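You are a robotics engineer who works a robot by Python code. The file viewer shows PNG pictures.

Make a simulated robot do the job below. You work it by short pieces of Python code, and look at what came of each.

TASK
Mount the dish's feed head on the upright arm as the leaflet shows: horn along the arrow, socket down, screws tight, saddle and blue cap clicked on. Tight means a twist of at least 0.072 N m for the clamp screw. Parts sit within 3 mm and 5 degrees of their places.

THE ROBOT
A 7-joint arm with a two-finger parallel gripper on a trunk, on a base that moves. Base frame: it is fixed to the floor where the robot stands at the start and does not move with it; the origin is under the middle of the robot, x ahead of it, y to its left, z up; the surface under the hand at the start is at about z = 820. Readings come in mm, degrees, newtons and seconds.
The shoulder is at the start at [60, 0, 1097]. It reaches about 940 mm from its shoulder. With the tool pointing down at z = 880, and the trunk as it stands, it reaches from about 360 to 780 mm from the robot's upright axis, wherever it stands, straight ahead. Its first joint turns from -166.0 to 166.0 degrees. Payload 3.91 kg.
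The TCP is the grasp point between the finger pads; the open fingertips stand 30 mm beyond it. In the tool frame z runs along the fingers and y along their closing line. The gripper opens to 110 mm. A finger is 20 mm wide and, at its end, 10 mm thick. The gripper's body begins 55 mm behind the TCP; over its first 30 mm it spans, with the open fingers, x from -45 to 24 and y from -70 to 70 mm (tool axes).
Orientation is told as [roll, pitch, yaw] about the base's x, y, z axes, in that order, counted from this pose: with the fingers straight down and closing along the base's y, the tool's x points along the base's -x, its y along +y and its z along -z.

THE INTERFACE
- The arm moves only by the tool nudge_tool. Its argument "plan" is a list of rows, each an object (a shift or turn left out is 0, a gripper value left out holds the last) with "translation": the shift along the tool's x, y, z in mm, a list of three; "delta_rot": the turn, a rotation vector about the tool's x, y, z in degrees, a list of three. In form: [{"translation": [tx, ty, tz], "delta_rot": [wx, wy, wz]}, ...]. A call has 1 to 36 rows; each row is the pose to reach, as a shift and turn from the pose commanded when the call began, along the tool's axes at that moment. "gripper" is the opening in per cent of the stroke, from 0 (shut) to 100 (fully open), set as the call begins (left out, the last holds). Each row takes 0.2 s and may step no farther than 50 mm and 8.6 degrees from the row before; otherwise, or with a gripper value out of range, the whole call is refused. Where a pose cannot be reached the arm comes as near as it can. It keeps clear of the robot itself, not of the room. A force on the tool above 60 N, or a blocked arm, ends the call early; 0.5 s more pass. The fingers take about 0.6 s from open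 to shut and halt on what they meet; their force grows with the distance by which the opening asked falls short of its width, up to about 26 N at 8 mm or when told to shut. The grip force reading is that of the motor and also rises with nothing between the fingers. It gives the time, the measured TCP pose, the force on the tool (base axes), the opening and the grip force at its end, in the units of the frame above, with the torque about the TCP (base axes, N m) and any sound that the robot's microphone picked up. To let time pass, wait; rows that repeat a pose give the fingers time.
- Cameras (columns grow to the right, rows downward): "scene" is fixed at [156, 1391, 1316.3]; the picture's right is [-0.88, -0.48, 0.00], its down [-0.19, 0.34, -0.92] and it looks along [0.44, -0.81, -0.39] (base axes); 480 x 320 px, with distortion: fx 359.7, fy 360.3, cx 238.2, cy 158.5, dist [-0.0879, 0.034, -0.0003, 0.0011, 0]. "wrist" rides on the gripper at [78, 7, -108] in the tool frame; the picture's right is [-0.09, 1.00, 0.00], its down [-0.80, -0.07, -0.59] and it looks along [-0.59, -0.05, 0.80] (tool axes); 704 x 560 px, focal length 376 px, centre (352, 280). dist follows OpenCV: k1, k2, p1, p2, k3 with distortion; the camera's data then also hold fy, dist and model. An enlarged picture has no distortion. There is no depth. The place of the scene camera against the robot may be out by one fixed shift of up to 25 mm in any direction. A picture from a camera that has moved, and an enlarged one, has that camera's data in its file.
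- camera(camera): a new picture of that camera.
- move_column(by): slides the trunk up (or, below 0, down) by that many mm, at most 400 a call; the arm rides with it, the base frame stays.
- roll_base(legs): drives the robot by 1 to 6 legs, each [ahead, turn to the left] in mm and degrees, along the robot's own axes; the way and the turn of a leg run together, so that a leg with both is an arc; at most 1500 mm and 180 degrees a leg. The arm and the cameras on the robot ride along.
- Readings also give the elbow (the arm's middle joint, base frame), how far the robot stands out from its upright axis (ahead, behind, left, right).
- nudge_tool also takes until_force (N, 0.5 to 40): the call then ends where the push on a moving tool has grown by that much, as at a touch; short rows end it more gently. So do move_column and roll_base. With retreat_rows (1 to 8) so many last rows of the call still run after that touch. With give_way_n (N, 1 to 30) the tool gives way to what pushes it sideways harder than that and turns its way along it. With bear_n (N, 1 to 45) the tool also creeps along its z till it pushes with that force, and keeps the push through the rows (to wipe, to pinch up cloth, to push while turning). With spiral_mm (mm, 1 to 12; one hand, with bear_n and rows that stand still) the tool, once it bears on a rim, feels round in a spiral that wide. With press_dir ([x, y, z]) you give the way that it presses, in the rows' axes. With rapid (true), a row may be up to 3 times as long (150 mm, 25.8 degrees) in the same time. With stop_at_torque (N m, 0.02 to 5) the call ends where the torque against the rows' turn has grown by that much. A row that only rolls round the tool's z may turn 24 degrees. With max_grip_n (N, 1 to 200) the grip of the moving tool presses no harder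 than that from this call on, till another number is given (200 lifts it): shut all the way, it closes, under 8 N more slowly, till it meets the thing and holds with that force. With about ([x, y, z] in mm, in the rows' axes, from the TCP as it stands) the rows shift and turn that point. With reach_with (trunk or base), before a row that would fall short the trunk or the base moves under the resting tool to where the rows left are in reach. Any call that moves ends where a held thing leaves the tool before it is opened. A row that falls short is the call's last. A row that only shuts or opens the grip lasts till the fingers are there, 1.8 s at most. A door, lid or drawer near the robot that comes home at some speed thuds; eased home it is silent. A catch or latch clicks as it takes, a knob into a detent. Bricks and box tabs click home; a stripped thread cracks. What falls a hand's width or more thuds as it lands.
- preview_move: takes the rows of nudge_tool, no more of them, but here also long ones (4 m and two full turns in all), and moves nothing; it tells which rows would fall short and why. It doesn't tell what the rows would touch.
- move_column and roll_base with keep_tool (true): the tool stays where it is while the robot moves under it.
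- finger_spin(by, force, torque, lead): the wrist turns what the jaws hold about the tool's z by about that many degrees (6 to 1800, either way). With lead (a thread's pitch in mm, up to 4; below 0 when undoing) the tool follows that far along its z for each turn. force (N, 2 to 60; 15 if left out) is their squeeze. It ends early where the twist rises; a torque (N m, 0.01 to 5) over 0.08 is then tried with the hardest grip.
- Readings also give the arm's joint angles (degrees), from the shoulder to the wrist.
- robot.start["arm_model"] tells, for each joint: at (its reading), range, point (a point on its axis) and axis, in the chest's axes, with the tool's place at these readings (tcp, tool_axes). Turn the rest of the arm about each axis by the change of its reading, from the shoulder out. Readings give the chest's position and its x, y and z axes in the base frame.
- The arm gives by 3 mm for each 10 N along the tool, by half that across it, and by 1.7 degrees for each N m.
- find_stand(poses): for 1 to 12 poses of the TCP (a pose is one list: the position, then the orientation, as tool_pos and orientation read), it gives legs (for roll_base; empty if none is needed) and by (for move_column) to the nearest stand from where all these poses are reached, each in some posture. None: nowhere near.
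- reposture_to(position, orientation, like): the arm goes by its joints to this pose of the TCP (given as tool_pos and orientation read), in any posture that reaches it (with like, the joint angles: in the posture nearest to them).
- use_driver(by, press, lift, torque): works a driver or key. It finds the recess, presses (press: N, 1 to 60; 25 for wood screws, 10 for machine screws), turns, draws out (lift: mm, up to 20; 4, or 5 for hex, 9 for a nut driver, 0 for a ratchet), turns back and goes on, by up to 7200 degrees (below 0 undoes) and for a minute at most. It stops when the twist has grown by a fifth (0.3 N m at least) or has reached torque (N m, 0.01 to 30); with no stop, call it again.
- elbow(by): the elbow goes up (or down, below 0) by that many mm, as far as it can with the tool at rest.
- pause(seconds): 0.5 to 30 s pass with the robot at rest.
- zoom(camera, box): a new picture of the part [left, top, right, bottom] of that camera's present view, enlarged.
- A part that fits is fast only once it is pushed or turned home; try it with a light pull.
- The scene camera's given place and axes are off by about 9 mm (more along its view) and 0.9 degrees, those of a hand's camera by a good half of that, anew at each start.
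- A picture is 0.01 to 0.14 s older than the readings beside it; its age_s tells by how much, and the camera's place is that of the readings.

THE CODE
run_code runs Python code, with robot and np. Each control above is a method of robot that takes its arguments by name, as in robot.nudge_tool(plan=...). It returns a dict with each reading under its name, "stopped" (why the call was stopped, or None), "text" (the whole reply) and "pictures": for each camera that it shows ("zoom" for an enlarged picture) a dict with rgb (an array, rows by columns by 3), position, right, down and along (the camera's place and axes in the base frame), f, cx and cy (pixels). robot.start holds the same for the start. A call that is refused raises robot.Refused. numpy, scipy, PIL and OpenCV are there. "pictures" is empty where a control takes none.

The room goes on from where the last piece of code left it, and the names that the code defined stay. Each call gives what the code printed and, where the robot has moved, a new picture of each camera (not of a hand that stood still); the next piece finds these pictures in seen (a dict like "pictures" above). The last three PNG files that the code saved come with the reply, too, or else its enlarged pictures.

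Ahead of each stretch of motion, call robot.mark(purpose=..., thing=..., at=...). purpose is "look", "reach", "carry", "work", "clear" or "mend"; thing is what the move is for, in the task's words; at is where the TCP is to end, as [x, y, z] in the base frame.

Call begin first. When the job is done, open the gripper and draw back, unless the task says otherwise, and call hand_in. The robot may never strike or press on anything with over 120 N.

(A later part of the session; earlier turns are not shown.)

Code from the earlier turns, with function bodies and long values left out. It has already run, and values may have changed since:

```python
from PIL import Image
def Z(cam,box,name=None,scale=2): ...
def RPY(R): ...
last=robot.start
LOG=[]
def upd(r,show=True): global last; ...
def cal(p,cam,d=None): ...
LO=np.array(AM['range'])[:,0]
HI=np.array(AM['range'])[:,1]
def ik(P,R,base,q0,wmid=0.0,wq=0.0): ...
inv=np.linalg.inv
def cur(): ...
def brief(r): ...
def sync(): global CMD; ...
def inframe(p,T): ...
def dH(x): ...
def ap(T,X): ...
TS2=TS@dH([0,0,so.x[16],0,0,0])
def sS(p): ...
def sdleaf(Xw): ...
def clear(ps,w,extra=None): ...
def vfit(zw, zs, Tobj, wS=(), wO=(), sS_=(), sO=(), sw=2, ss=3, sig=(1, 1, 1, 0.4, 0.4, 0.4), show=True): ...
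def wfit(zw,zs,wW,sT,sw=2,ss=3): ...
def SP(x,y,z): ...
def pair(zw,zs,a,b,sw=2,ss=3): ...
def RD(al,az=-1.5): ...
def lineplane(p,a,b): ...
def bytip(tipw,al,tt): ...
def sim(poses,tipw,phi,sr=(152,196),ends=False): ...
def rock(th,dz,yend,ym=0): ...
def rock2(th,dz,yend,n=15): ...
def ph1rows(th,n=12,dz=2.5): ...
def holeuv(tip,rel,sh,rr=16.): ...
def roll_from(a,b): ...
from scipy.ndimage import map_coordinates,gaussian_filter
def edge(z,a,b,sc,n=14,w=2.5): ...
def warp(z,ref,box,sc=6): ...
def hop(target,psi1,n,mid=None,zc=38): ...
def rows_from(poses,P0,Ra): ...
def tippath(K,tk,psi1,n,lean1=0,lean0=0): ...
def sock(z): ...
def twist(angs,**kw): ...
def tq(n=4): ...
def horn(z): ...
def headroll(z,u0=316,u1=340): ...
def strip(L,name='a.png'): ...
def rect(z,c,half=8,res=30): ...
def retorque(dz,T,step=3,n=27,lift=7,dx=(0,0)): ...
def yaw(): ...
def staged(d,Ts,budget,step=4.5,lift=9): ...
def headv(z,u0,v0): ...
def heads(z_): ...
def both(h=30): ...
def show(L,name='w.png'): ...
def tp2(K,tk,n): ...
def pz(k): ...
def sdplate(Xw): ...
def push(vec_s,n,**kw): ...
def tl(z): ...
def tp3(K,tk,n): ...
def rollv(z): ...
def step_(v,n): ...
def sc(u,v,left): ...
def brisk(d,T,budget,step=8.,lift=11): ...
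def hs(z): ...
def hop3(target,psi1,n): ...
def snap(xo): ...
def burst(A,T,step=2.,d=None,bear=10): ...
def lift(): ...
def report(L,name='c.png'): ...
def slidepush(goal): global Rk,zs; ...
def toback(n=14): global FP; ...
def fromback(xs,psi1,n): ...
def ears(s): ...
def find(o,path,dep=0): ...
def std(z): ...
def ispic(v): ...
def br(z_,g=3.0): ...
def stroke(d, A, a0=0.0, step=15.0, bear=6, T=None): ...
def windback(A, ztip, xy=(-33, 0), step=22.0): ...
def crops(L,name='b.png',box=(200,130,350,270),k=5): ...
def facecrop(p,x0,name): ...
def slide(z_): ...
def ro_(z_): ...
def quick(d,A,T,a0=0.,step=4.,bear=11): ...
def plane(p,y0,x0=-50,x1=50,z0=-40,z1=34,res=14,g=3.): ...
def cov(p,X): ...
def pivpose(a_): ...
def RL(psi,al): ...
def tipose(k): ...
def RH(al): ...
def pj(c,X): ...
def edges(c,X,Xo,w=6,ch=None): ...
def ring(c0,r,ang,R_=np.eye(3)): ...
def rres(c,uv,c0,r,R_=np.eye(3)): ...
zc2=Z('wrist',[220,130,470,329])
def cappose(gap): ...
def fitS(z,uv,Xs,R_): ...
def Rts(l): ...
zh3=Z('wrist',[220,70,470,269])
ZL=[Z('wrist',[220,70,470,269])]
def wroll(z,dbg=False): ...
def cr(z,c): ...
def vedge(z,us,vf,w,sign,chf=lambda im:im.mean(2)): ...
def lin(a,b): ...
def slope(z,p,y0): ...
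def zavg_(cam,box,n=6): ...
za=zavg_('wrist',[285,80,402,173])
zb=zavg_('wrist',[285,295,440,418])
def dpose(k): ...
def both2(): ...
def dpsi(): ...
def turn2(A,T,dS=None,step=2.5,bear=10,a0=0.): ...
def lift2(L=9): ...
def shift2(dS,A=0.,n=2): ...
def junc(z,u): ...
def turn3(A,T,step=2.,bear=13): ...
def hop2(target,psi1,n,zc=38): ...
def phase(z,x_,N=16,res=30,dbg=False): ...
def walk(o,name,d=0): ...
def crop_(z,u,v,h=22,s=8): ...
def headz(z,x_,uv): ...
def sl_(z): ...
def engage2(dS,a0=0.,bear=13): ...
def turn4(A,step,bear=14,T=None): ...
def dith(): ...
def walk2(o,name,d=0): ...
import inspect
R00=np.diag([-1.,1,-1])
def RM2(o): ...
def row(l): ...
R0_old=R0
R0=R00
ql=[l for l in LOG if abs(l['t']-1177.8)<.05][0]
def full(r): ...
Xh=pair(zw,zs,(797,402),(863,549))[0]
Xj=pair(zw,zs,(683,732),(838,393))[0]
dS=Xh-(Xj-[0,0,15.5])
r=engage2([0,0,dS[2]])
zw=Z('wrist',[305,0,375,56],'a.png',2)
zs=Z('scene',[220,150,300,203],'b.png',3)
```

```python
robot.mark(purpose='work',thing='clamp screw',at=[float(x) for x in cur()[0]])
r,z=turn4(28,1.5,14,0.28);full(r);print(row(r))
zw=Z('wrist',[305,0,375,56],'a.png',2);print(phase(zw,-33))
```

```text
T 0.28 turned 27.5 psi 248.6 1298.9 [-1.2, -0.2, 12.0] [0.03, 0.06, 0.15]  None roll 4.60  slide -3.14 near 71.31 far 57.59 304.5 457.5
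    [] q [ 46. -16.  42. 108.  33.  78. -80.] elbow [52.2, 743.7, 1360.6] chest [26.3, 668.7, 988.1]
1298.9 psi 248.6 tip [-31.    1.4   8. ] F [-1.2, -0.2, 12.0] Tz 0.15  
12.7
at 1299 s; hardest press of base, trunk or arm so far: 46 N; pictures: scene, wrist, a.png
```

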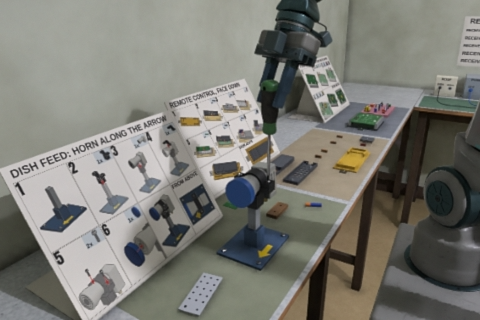

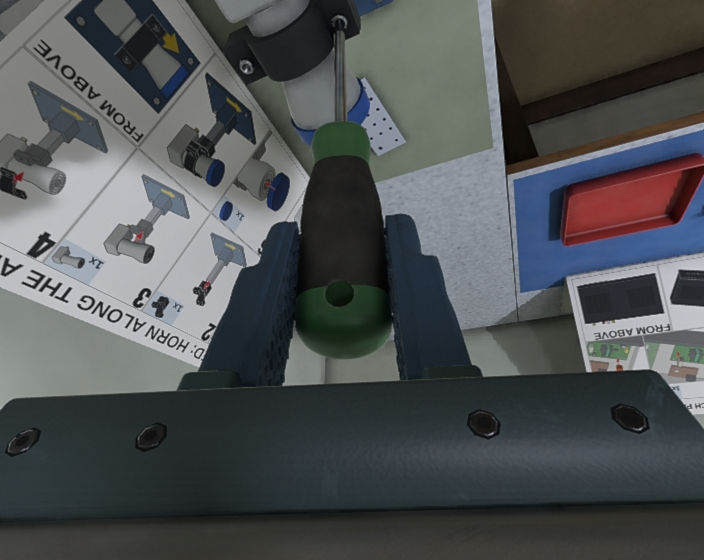

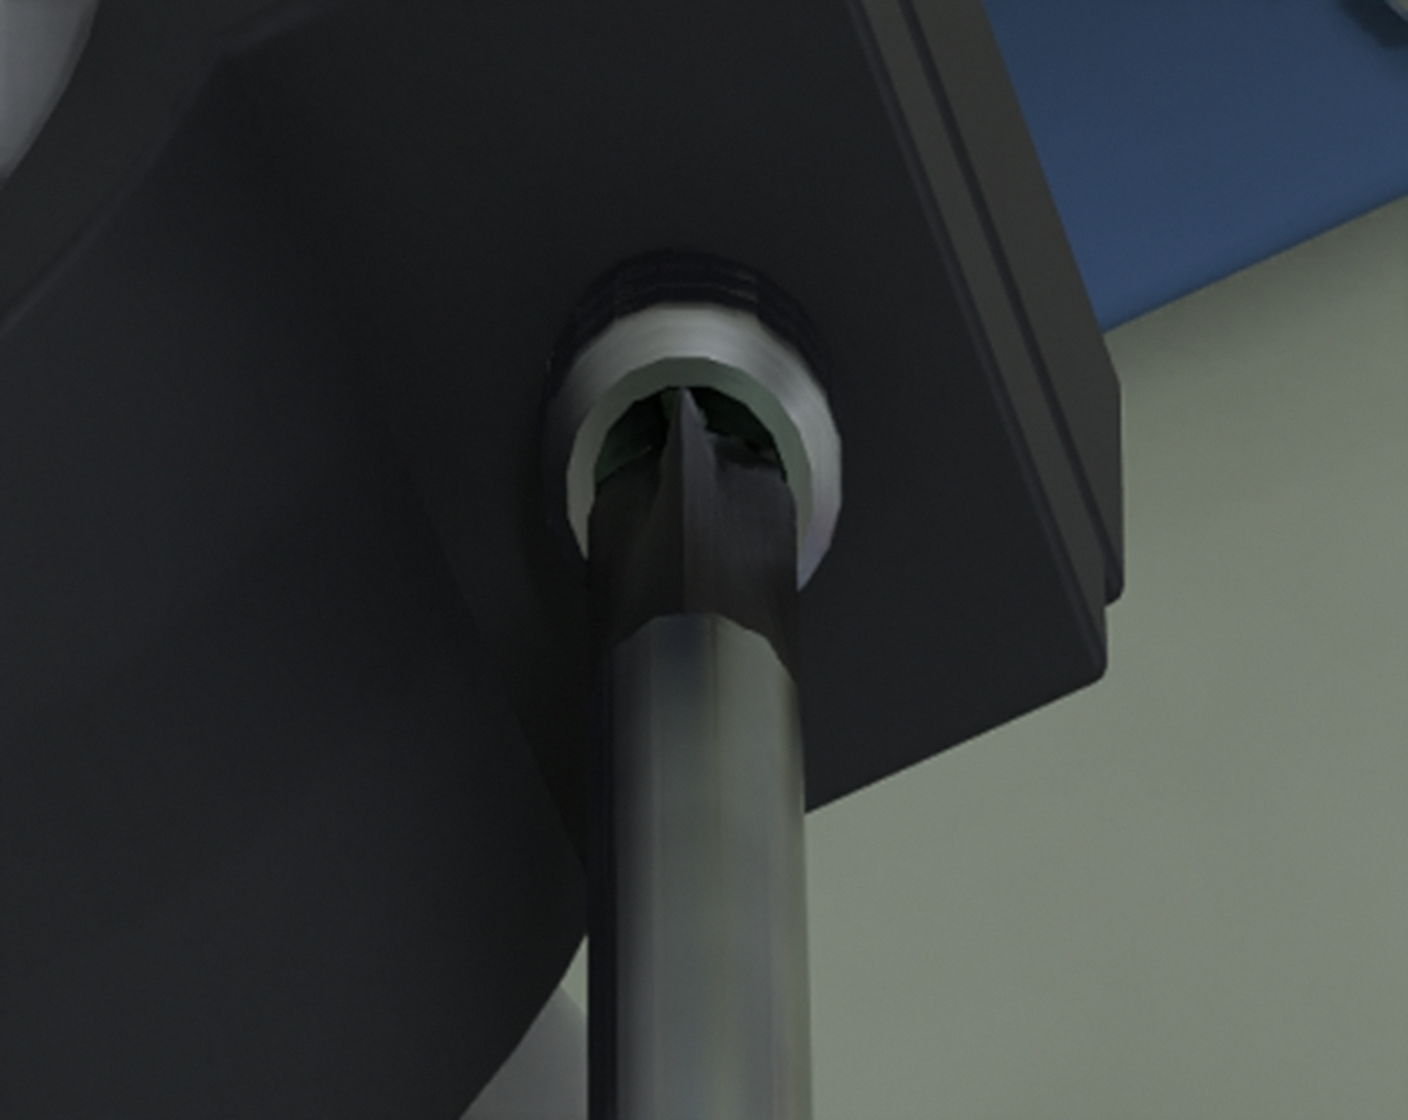

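```python
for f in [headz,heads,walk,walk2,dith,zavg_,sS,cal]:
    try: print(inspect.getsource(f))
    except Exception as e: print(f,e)
def allpics():
    out=[];seen_=set()
    def w_(o,n,d):
        if isinstance(o,dict):
            if 'rgb' in o and 'position' in o:
                if id(o['rgb']) not in seen_: seen_.add(id(o['rgb']));out.append((n,o))
            elif d<3:
                for k,v in o.items(): w_(v,n+'[%r]'%k,d+1)
        elif isinstance(o,(list,tuple)) and d<3 and len(o)<200:
            for i,v in enumerate(o): w_(v,n+'[%d]'%i,d+1)
    for k,v in list(globals().items()):
        if not k.startswith('_') and k not in('LOG','AP'): w_(v,k,0)
    return out
AP=allpics();print(len(AP))
for n,o in AP:
    c=ap(inv(TS2),np.array(o['position']))
    if np.linalg.norm(c)<600:
        el=np.degrees(np.arctan2(c[2],np.hypot(c[0],c[1])))
        if el<50: print(n,np.round(c),'f %.0f'%o['f'],'el %.0f'%el)
```

```text
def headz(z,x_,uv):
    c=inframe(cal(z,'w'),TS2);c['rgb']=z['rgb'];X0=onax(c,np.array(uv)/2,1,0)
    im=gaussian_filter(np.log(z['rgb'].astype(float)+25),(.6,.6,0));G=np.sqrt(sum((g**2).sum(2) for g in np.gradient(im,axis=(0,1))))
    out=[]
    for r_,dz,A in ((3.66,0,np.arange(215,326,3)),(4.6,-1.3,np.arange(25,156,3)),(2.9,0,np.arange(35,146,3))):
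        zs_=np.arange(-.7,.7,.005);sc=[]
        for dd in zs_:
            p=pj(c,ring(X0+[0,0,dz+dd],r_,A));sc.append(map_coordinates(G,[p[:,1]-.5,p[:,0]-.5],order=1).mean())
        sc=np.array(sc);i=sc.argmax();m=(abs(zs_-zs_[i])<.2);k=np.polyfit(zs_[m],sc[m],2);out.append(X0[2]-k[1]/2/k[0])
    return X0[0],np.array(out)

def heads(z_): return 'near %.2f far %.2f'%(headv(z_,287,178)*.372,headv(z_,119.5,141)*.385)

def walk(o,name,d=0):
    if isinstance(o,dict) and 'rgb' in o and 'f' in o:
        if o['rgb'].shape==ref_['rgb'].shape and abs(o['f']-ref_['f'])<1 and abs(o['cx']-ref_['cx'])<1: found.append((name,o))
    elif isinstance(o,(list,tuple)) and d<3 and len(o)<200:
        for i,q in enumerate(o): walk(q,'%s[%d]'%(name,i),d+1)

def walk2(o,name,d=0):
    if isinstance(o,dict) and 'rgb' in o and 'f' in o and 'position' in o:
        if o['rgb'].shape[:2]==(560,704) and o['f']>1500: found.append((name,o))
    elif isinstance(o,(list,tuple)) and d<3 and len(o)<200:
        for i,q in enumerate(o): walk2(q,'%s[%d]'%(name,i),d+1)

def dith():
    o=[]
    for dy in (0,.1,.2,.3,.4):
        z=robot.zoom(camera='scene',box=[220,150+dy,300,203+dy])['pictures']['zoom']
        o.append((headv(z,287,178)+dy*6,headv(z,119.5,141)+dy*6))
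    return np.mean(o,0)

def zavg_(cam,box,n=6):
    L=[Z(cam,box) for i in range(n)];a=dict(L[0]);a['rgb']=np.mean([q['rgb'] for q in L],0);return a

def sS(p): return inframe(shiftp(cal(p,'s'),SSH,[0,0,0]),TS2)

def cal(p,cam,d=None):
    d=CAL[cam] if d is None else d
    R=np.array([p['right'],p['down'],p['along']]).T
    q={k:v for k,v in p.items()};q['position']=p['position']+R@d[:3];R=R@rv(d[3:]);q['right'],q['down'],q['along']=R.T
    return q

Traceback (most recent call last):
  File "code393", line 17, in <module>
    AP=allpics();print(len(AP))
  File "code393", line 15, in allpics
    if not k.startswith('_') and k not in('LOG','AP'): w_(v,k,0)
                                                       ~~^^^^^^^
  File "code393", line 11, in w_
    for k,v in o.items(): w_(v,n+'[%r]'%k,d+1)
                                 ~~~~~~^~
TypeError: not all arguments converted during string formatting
at 1299 s; hardest press of base, trunk or arm so far: 46 N; pictures: none, as the robot has not moved
```

```python
def allpics():
    out=[];seen_=set()
    def w_(o,n,d):
        if isinstance(o,dict):
            if 'rgb' in o and 'position' in o:
                if id(o['rgb']) not in seen_: seen_.add(id(o['rgb']));out.append((n,o))
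            elif d<3:
                for k,v in o.items(): w_(v,n+'['+repr(k)+']',d+1)
        elif isinstance(o,(list,tuple)) and d<3 and len(o)<200:
            for i,v in enumerate(o): w_(v,n+'[%d]'%i,d+1)
    for k,v in list(globals().items()):
        if not k.startswith('_') and k not in('LOG','AP','found'): w_(v,k,0)
    return out
AP=allpics();print(len(AP))
for n,o in AP:
    c=ap(inv(TS2),np.array(o['position']))
    if np.linalg.norm(c)<600:
        el=np.degrees(np.arctan2(c[2],np.hypot(c[0],c[1])))
        if el<50: print(n,np.round(c),'f %.0f'%o['f'],'el %.0f'%el)
print()
for n,o in AP:
    if o['rgb'].shape==z['rgb'].shape and abs(o['f']-z['f'])<1 and abs(o['cx']-z['cx'])<1 and abs(o['cy']-z['cy'])<.1:
        try: print(n,heads(o),headroll(o,306,345))
        except Exception as e: print(n,e)
```

```text
415
OBS[49][1] [ -77. -303.  370.] f 2207 el 50
OBS[63][1] [ -77. -303.  370.] f 1151 el 50
OBS[68][1] [ -77. -303.  370.] f 662 el 50
OBS[79][1] [346.  42. 220.] f 1324 el 32
OBS[97][1] [346.  42. 220.] f 1018 el 32
OBS[114][1] [359.  42.  46.] f 946 el 7
W2 [ -77. -303.  370.] f 376 el 50
zt [-83. 364. -14.] f 2926 el -2
W4 [346.  42. 220.] f 376 el 32
W5 [359.  42.  46.] f 376 el 7
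Z6 [358.  48.  -5.] f 828 el -1
Z7 [358.  49.  -3.] f 826 el -1
Z13 [ 98. 160.  47.] f 736 el 14
Z13b [ 98. 160.  47.] f 980 el 14
Z14 [ 97. 159.  18.] f 736 el 5
Z15 [ 96. 159.   8.] f 736 el 2
Z24 [ -54. -134.   21.] f 1324 el 8
Z25 [ -55. -135.   -5.] f 1655 el -2
Z26 [ -55. -135.   -7.] f 1655 el -3
Z31 [ -62. -171.   13.] f 1655 el 4
Z32 [ -60. -170.   -7.] f 1655 el -2
Z33 [ -62. -171.   -7.] f 1655 el -2
Z40 [-78. 348.  58.] f 616 el 9
W40 [-78. 348.  58.] f 376 el 9
Z41 [-80. 333.   2.] f 616 el 0
Z42 [-79. 334.   2.] f 616 el 0
c1 [-11. 248.  74.] f 1059 el 17
Z44 [-63. 107. 124.] f 736 el 45
cww [-66.  86. 104.] f 1766 el 44
za [ -7. 193.  76.] f 2264 el 22
zc [ -73. -235.  -17.] f 1059 el -4
zc2 [ -7. 260.  78.] f 1059 el 17
zh2 [ -9. 210.  79.] f 1059 el 20
zh3 [ -7. 193.  79.] f 1059 el 22
ZL[0] [ -6. 193.  78.] f 1059 el 22
ZL[1] [ -8. 193.  77.] f 1059 el 22
ZL[2] [ -7. 193.  76.] f 1059 el 22
zb [ -7. 193.  76.] f 1709 el 22

z near 71.31 far 57.59 roll 4.60  slide -3.14
SA near 70.58 far 56.37 roll 2.70  slide 0.39
SB near 69.35 far 56.35 roll 3.74  slide 0.19
SC near 72.36 far 56.37 roll -0.72  slide 1.31
SD near 71.36 far 56.37 roll -1.13  slide 0.29
SE near 71.37 far 56.35 roll -1.06  slide 0.18
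SF near 70.80 far 57.91 roll 1.18  slide -0.93
SG near 70.80 far 57.91 roll 1.26  slide -1.63
cs near 71.14 far 57.56 roll -2.53  slide -1693.68
L[0] near 71.10 far 57.89 roll 4.91  slide -0.73
L[1] near 71.10 far 57.88 roll 4.88  slide -0.73
L[2] near 71.11 far 57.89 roll 4.90  slide -0.72
L[3] near 71.10 far 57.88 roll 4.89  slide -0.72
L[4] near 71.10 far 57.88 roll 4.89  slide -0.72
L[5] near 71.10 far 57.88 roll 4.90  slide -0.71
L[6] near 71.10 far 57.88 roll 4.90  slide -0.72
L[7] near 71.11 far 57.89 roll 4.89  slide -0.71
L[8] near 71.10 far 57.90 roll 4.88  slide -0.71
L[9] near 71.10 far 57.88 roll 4.88  slide -0.71
S34 near 69.61 far 54.84 roll 1.12  slide 0.69
S35 near 67.38 far 54.85 roll 1.10  slide 0.68
S36 near 69.46 far 54.84 roll 1.06  slide 0.60
S37 near 72.46 far 60.40 roll -4.36  slide -7.16
S38 near 68.29 far 54.87 roll -5.48  slide -8.97
S39 near 67.78 far 54.87 roll 0.74  slide 15.21
S40 near 66.76 far 54.96 roll -4.38  slide 8.37
zs near 71.31 far 57.61 roll 4.57  slide -2.65
ims[0] near 71.03 far 57.84 roll 3.68  slide -0.47
ims[1] near 71.02 far 57.84 roll 3.67  slide -0.46
ims[2] near 71.02 far 57.84 roll 3.68  slide -0.47
ims[3] near 71.03 far 57.84 roll 3.68  slide -0.46
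ims[4] near 71.02 far 57.84 roll 3.66  slide -0.47
ims[5] near 71.03 far 57.84 roll 3.67  slide -0.47
ims[6] near 71.03 far 57.85 roll 3.67  slide -0.47
ims[7] near 71.03 far 57.84 roll 3.66  slide -0.46
c_ near 71.12 far 57.59 roll 2.55  slide -1600.45
seq[0] near 70.79 far 57.92 roll 1.32  slide -0.99
seq[1] near 70.79 far 57.92 roll 1.45  slide -1.03
seq[2] near 70.78 far 57.91 roll 1.46  slide -1.05
SH[0][3] near 70.82 far 57.83 roll -2.00  slide 1.32
SH[1][3] near 70.75 far 57.84 roll -0.54  slide 0.64
SH[2][3] near 70.75 far 57.86 roll 1.22  slide 0.38
SH[3][3] near 70.75 far 57.88 roll 1.59  slide 0.59
SH[4][3] near 70.76 far 57.90 roll 1.78  slide 0.02
SH[5][3] near 70.76 far 57.89 roll 1.73  slide -0.07
SH[6][3] near 70.77 far 57.91 roll 1.62  slide -0.19
SH[7][3] near 70.77 far 57.90 roll 1.60  slide -0.40
SH[8][3] near 70.78 far 57.92 roll 1.69  slide -0.51
SH[9][3] near 70.77 far 57.91 roll 1.77  slide -0.49
SH[10][3] near 70.77 far 57.92 roll 1.66  slide -0.46
SH[11][3] near 70.97 far 57.77 roll -1.22  slide -0.70
SH[12][3] near 71.03 far 57.57 roll -1.41  slide -0.85
SH[13][3] near 71.02 far 57.58 roll -1.28  slide -0.93
SH[14][3] near 70.95 far 57.56 roll -0.83  slide 2.45
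SH[15][3] near 67.08 far 57.59 roll -0.06  slide 2.20
SH[16][3] near 70.75 far 57.71 roll 0.89  slide 2.21
SH[17][3] near 70.78 far 57.76 roll 0.90  slide 2.22
SH[18][3] near 70.75 far 57.82 roll 1.04  slide 2.17
SH[19][3] near 70.75 far 57.85 roll 1.08  slide 2.15
SH[20][3] near 70.76 far 57.87 roll 1.09  slide 2.14
SH[21][3] near 70.75 far 57.91 roll 1.40  slide 1.92
SH[22][3] near 70.76 far 57.90 roll 1.33  slide 1.82
SH[23][3] near 70.77 far 57.91 roll 1.78  slide 1.36
SH[24][3] near 70.76 far 57.91 roll 1.71  slide 1.34
SH[25][3] near 70.77 far 57.91 roll 1.68  slide 1.35
SH[26][3] near 70.75 far 57.90 roll -1.09  slide 0.94
SH[27][3] near 70.81 far 57.89 roll -1.40  slide 0.69
SH[28][3] near 70.81 far 57.83 roll -1.33  slide 0.48
SH[29][3] near 70.83 far 57.73 roll -1.16  slide 0.56
SH[30][3] near 70.81 far 57.77 roll -0.99  slide 0.30
SH[31][3] near 70.72 far 57.77 roll -1.43  slide -0.01
SH[32][3] near 70.70 far 57.79 roll -1.18  slide 0.05
SH[33][3] near 70.59 far 57.89 roll 1.13  slide 0.02
SH[34][3] near 70.61 far 57.90 roll 1.15  slide -0.23
SH[35][3] near 69.98 far 57.92 roll 0.79  slide 0.20
SH[36][3] near 69.47 far 57.89 roll 3.38  slide -0.54
SH[37][3] near 69.74 far 57.92 roll -0.30  slide 0.23
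SH[38][3] near 70.05 far 57.89 roll -0.18  slide -0.39
SH[39][3] near 70.34 far 57.90 roll -0.18  slide -0.38
SH[40][3] near 70.50 far 57.90 roll -0.48  slide -0.25
SH[41][3] near 70.61 far 57.89 roll -1.30  slide -0.29
SH[42][3] near 70.94 far 57.78 roll -1.32  slide -0.40
SH[43][3] near 70.48 far 57.93 roll 0.05  slide 1.85
SH[44][3] near 70.74 far 57.91 roll -3.83  slide 1.43
SH[45][3] near 70.74 far 57.90 roll -4.42  slide 1.42
SH[46][3] near 70.81 far 57.90 roll -4.83  slide 1.42
SH[47][3] near 70.99 far 57.90 roll -5.08  slide 1.08
SH[48][3] near 71.05 far 57.90 roll -5.12  slide 0.86
SH[49][3] near 71.07 far 57.89 roll -5.18  slide 0.74
SI near 70.84 far 57.78 roll -1.38  slide -2.13
SJ near 71.12 far 57.57 roll -4.62  slide -2.79
SK near 71.10 far 57.72 roll -5.37  slide -0.06
zs0 near 71.10 far 57.59 roll 4.56  slide 1.44
z3 near 70.58 far 57.93 roll 1.15  slide -0.15
ZU[0] near 69.36 far 57.90 roll 1.31  slide -0.23
ZU[1] near 68.73 far 57.91 roll 1.53  slide -0.29
ZU[2] near 71.13 far 57.92 roll 1.68  slide -0.28
ZU[3] near 67.80 far 57.91 roll 1.96  slide -0.35
ZU[4] near 70.75 far 57.91 roll 2.06  slide -0.35
zavg near 71.03 far 57.84 roll 3.67  slide -0.47
allp['o'] near 70.76 far 57.91 roll 1.68  slide 1.35
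allp['zs'] near 71.10 far 57.88 roll 4.74  slide -0.35
allp['z0'] near 71.56 far 57.92 roll 2.61  slide -0.44
ref_ near 71.10 far 57.88 roll 4.92  slide -0.73
now_ near 71.09 far 57.90 roll 4.72  slide -1.55
prev_ near 71.10 far 57.88 roll 4.90  slide -0.72
z0_ near 71.12 far 57.89 roll 4.76  slide -2.15
at 1299 s; hardest press of base, trunk or arm so far: 46 N; pictures: none, as the robot has not moved
```

```python
def sv(z,name,g=.5,s=2): 
    im=Image.fromarray((255*np.clip(np.array(z['rgb'],float)/255,0,1)**g).astype(np.uint8));im.resize((im.width*s,im.height*s),Image.LANCZOS).save(name)
sv(za,'a.png');sv(zb,'b.png');sv(zh3,'c.png')
```

```text
at 1299 s; hardest press of base, trunk or arm so far: 46 N; pictures: a.png, b.png, c.png
```

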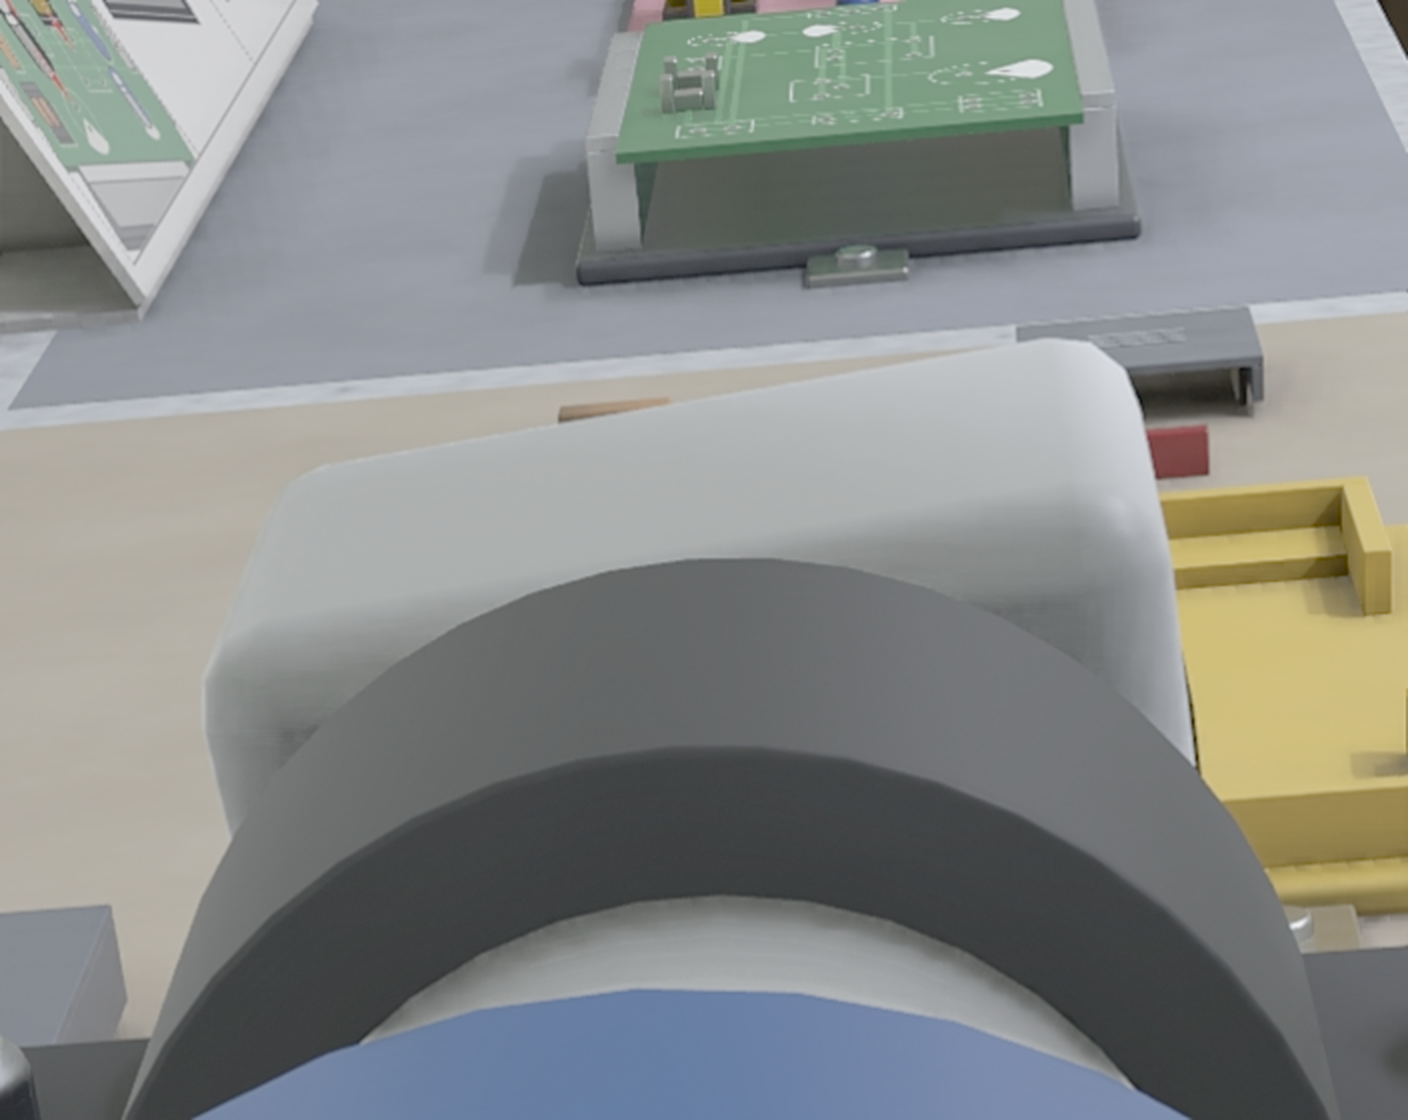

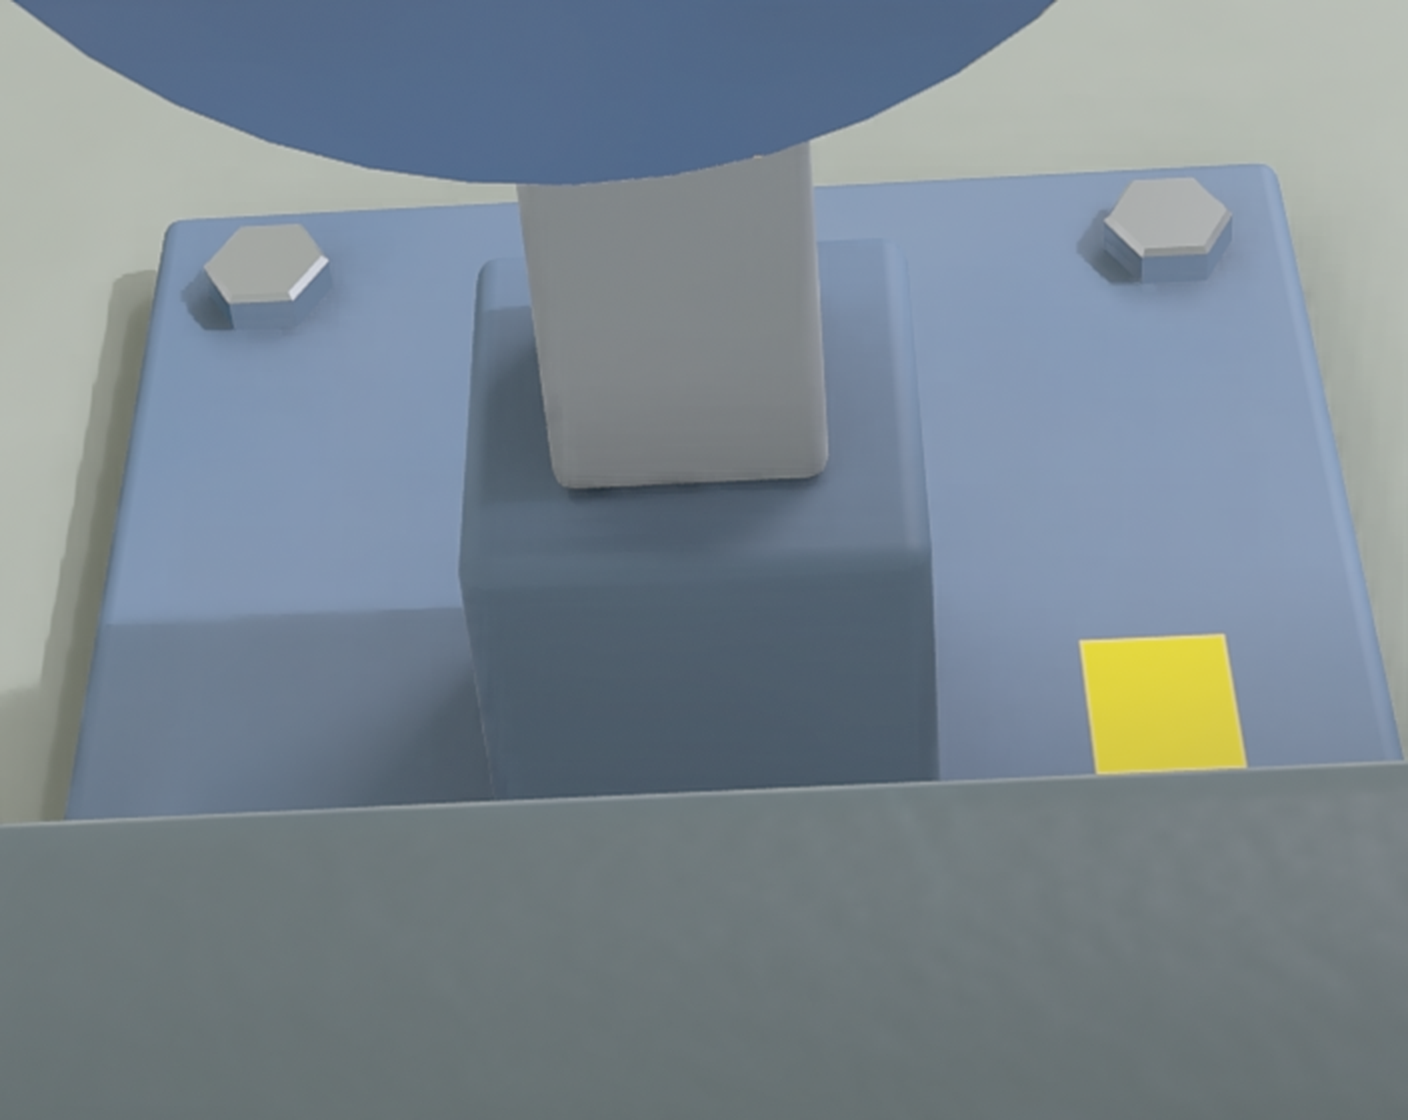

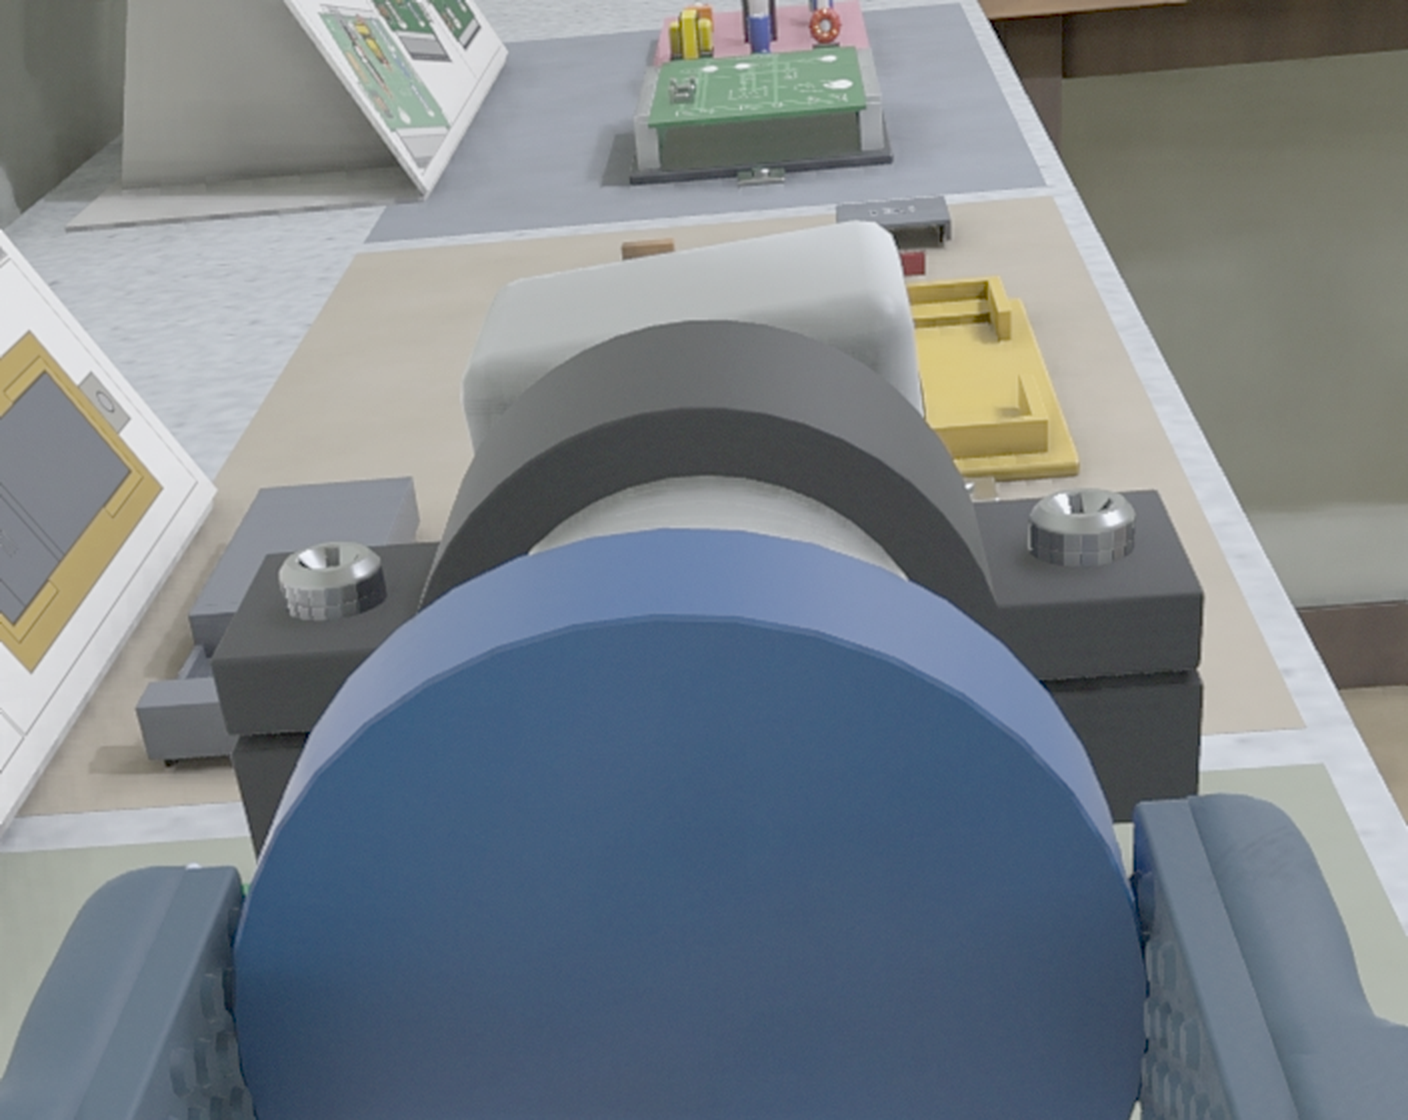

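```python
def big(z,box,s=10,g=.45):
    a=np.array(z['rgb'],float)[box[1]:box[3],box[0]:box[2]];return np.array(Image.fromarray((255*np.clip(a/255,0,1)**g).astype(np.uint8)).resize((a.shape[1]*s,a.shape[0]*s),Image.BICUBIC))
def front(z,xc,y,res=35,hx=10,z0=-14,z1=14,g=.45):
    c=inframe(cal(z,'w'),TS2);xs,zs_=np.meshgrid(xc+np.arange(hx,-hx,-1/res),np.arange(z1,z0,-1/res))
    D=np.dstack([xs,np.full_like(xs,y),zs_])-c['position'];u=c['cx']+c['f']*(D@c['right'])/(D@c['along']);v=c['cy']+c['f']*(D@c['down'])/(D@c['along'])
    return (255*np.clip(np.dstack([map_coordinates(np.array(z['rgb'])[...,k].astype(float),[v-.5,u-.5],order=3) for k in range(3)])/255,0,1)**g).astype(np.uint8)
Image.fromarray(np.hstack([front(zh3,36,0),front(zh3,-36,0)])).save('a.png')
Image.fromarray(np.hstack([front(ZL[2],36,0),front(ZL[2],-36,0)])).save('b.png')
Image.fromarray(np.hstack([front(zc2,36,0),front(zc2,-36,0)])).save('c.png')
```

```text
at 1299 s; hardest press of base, trunk or arm so far: 46 N; pictures: a.png, b.png, c.png
```

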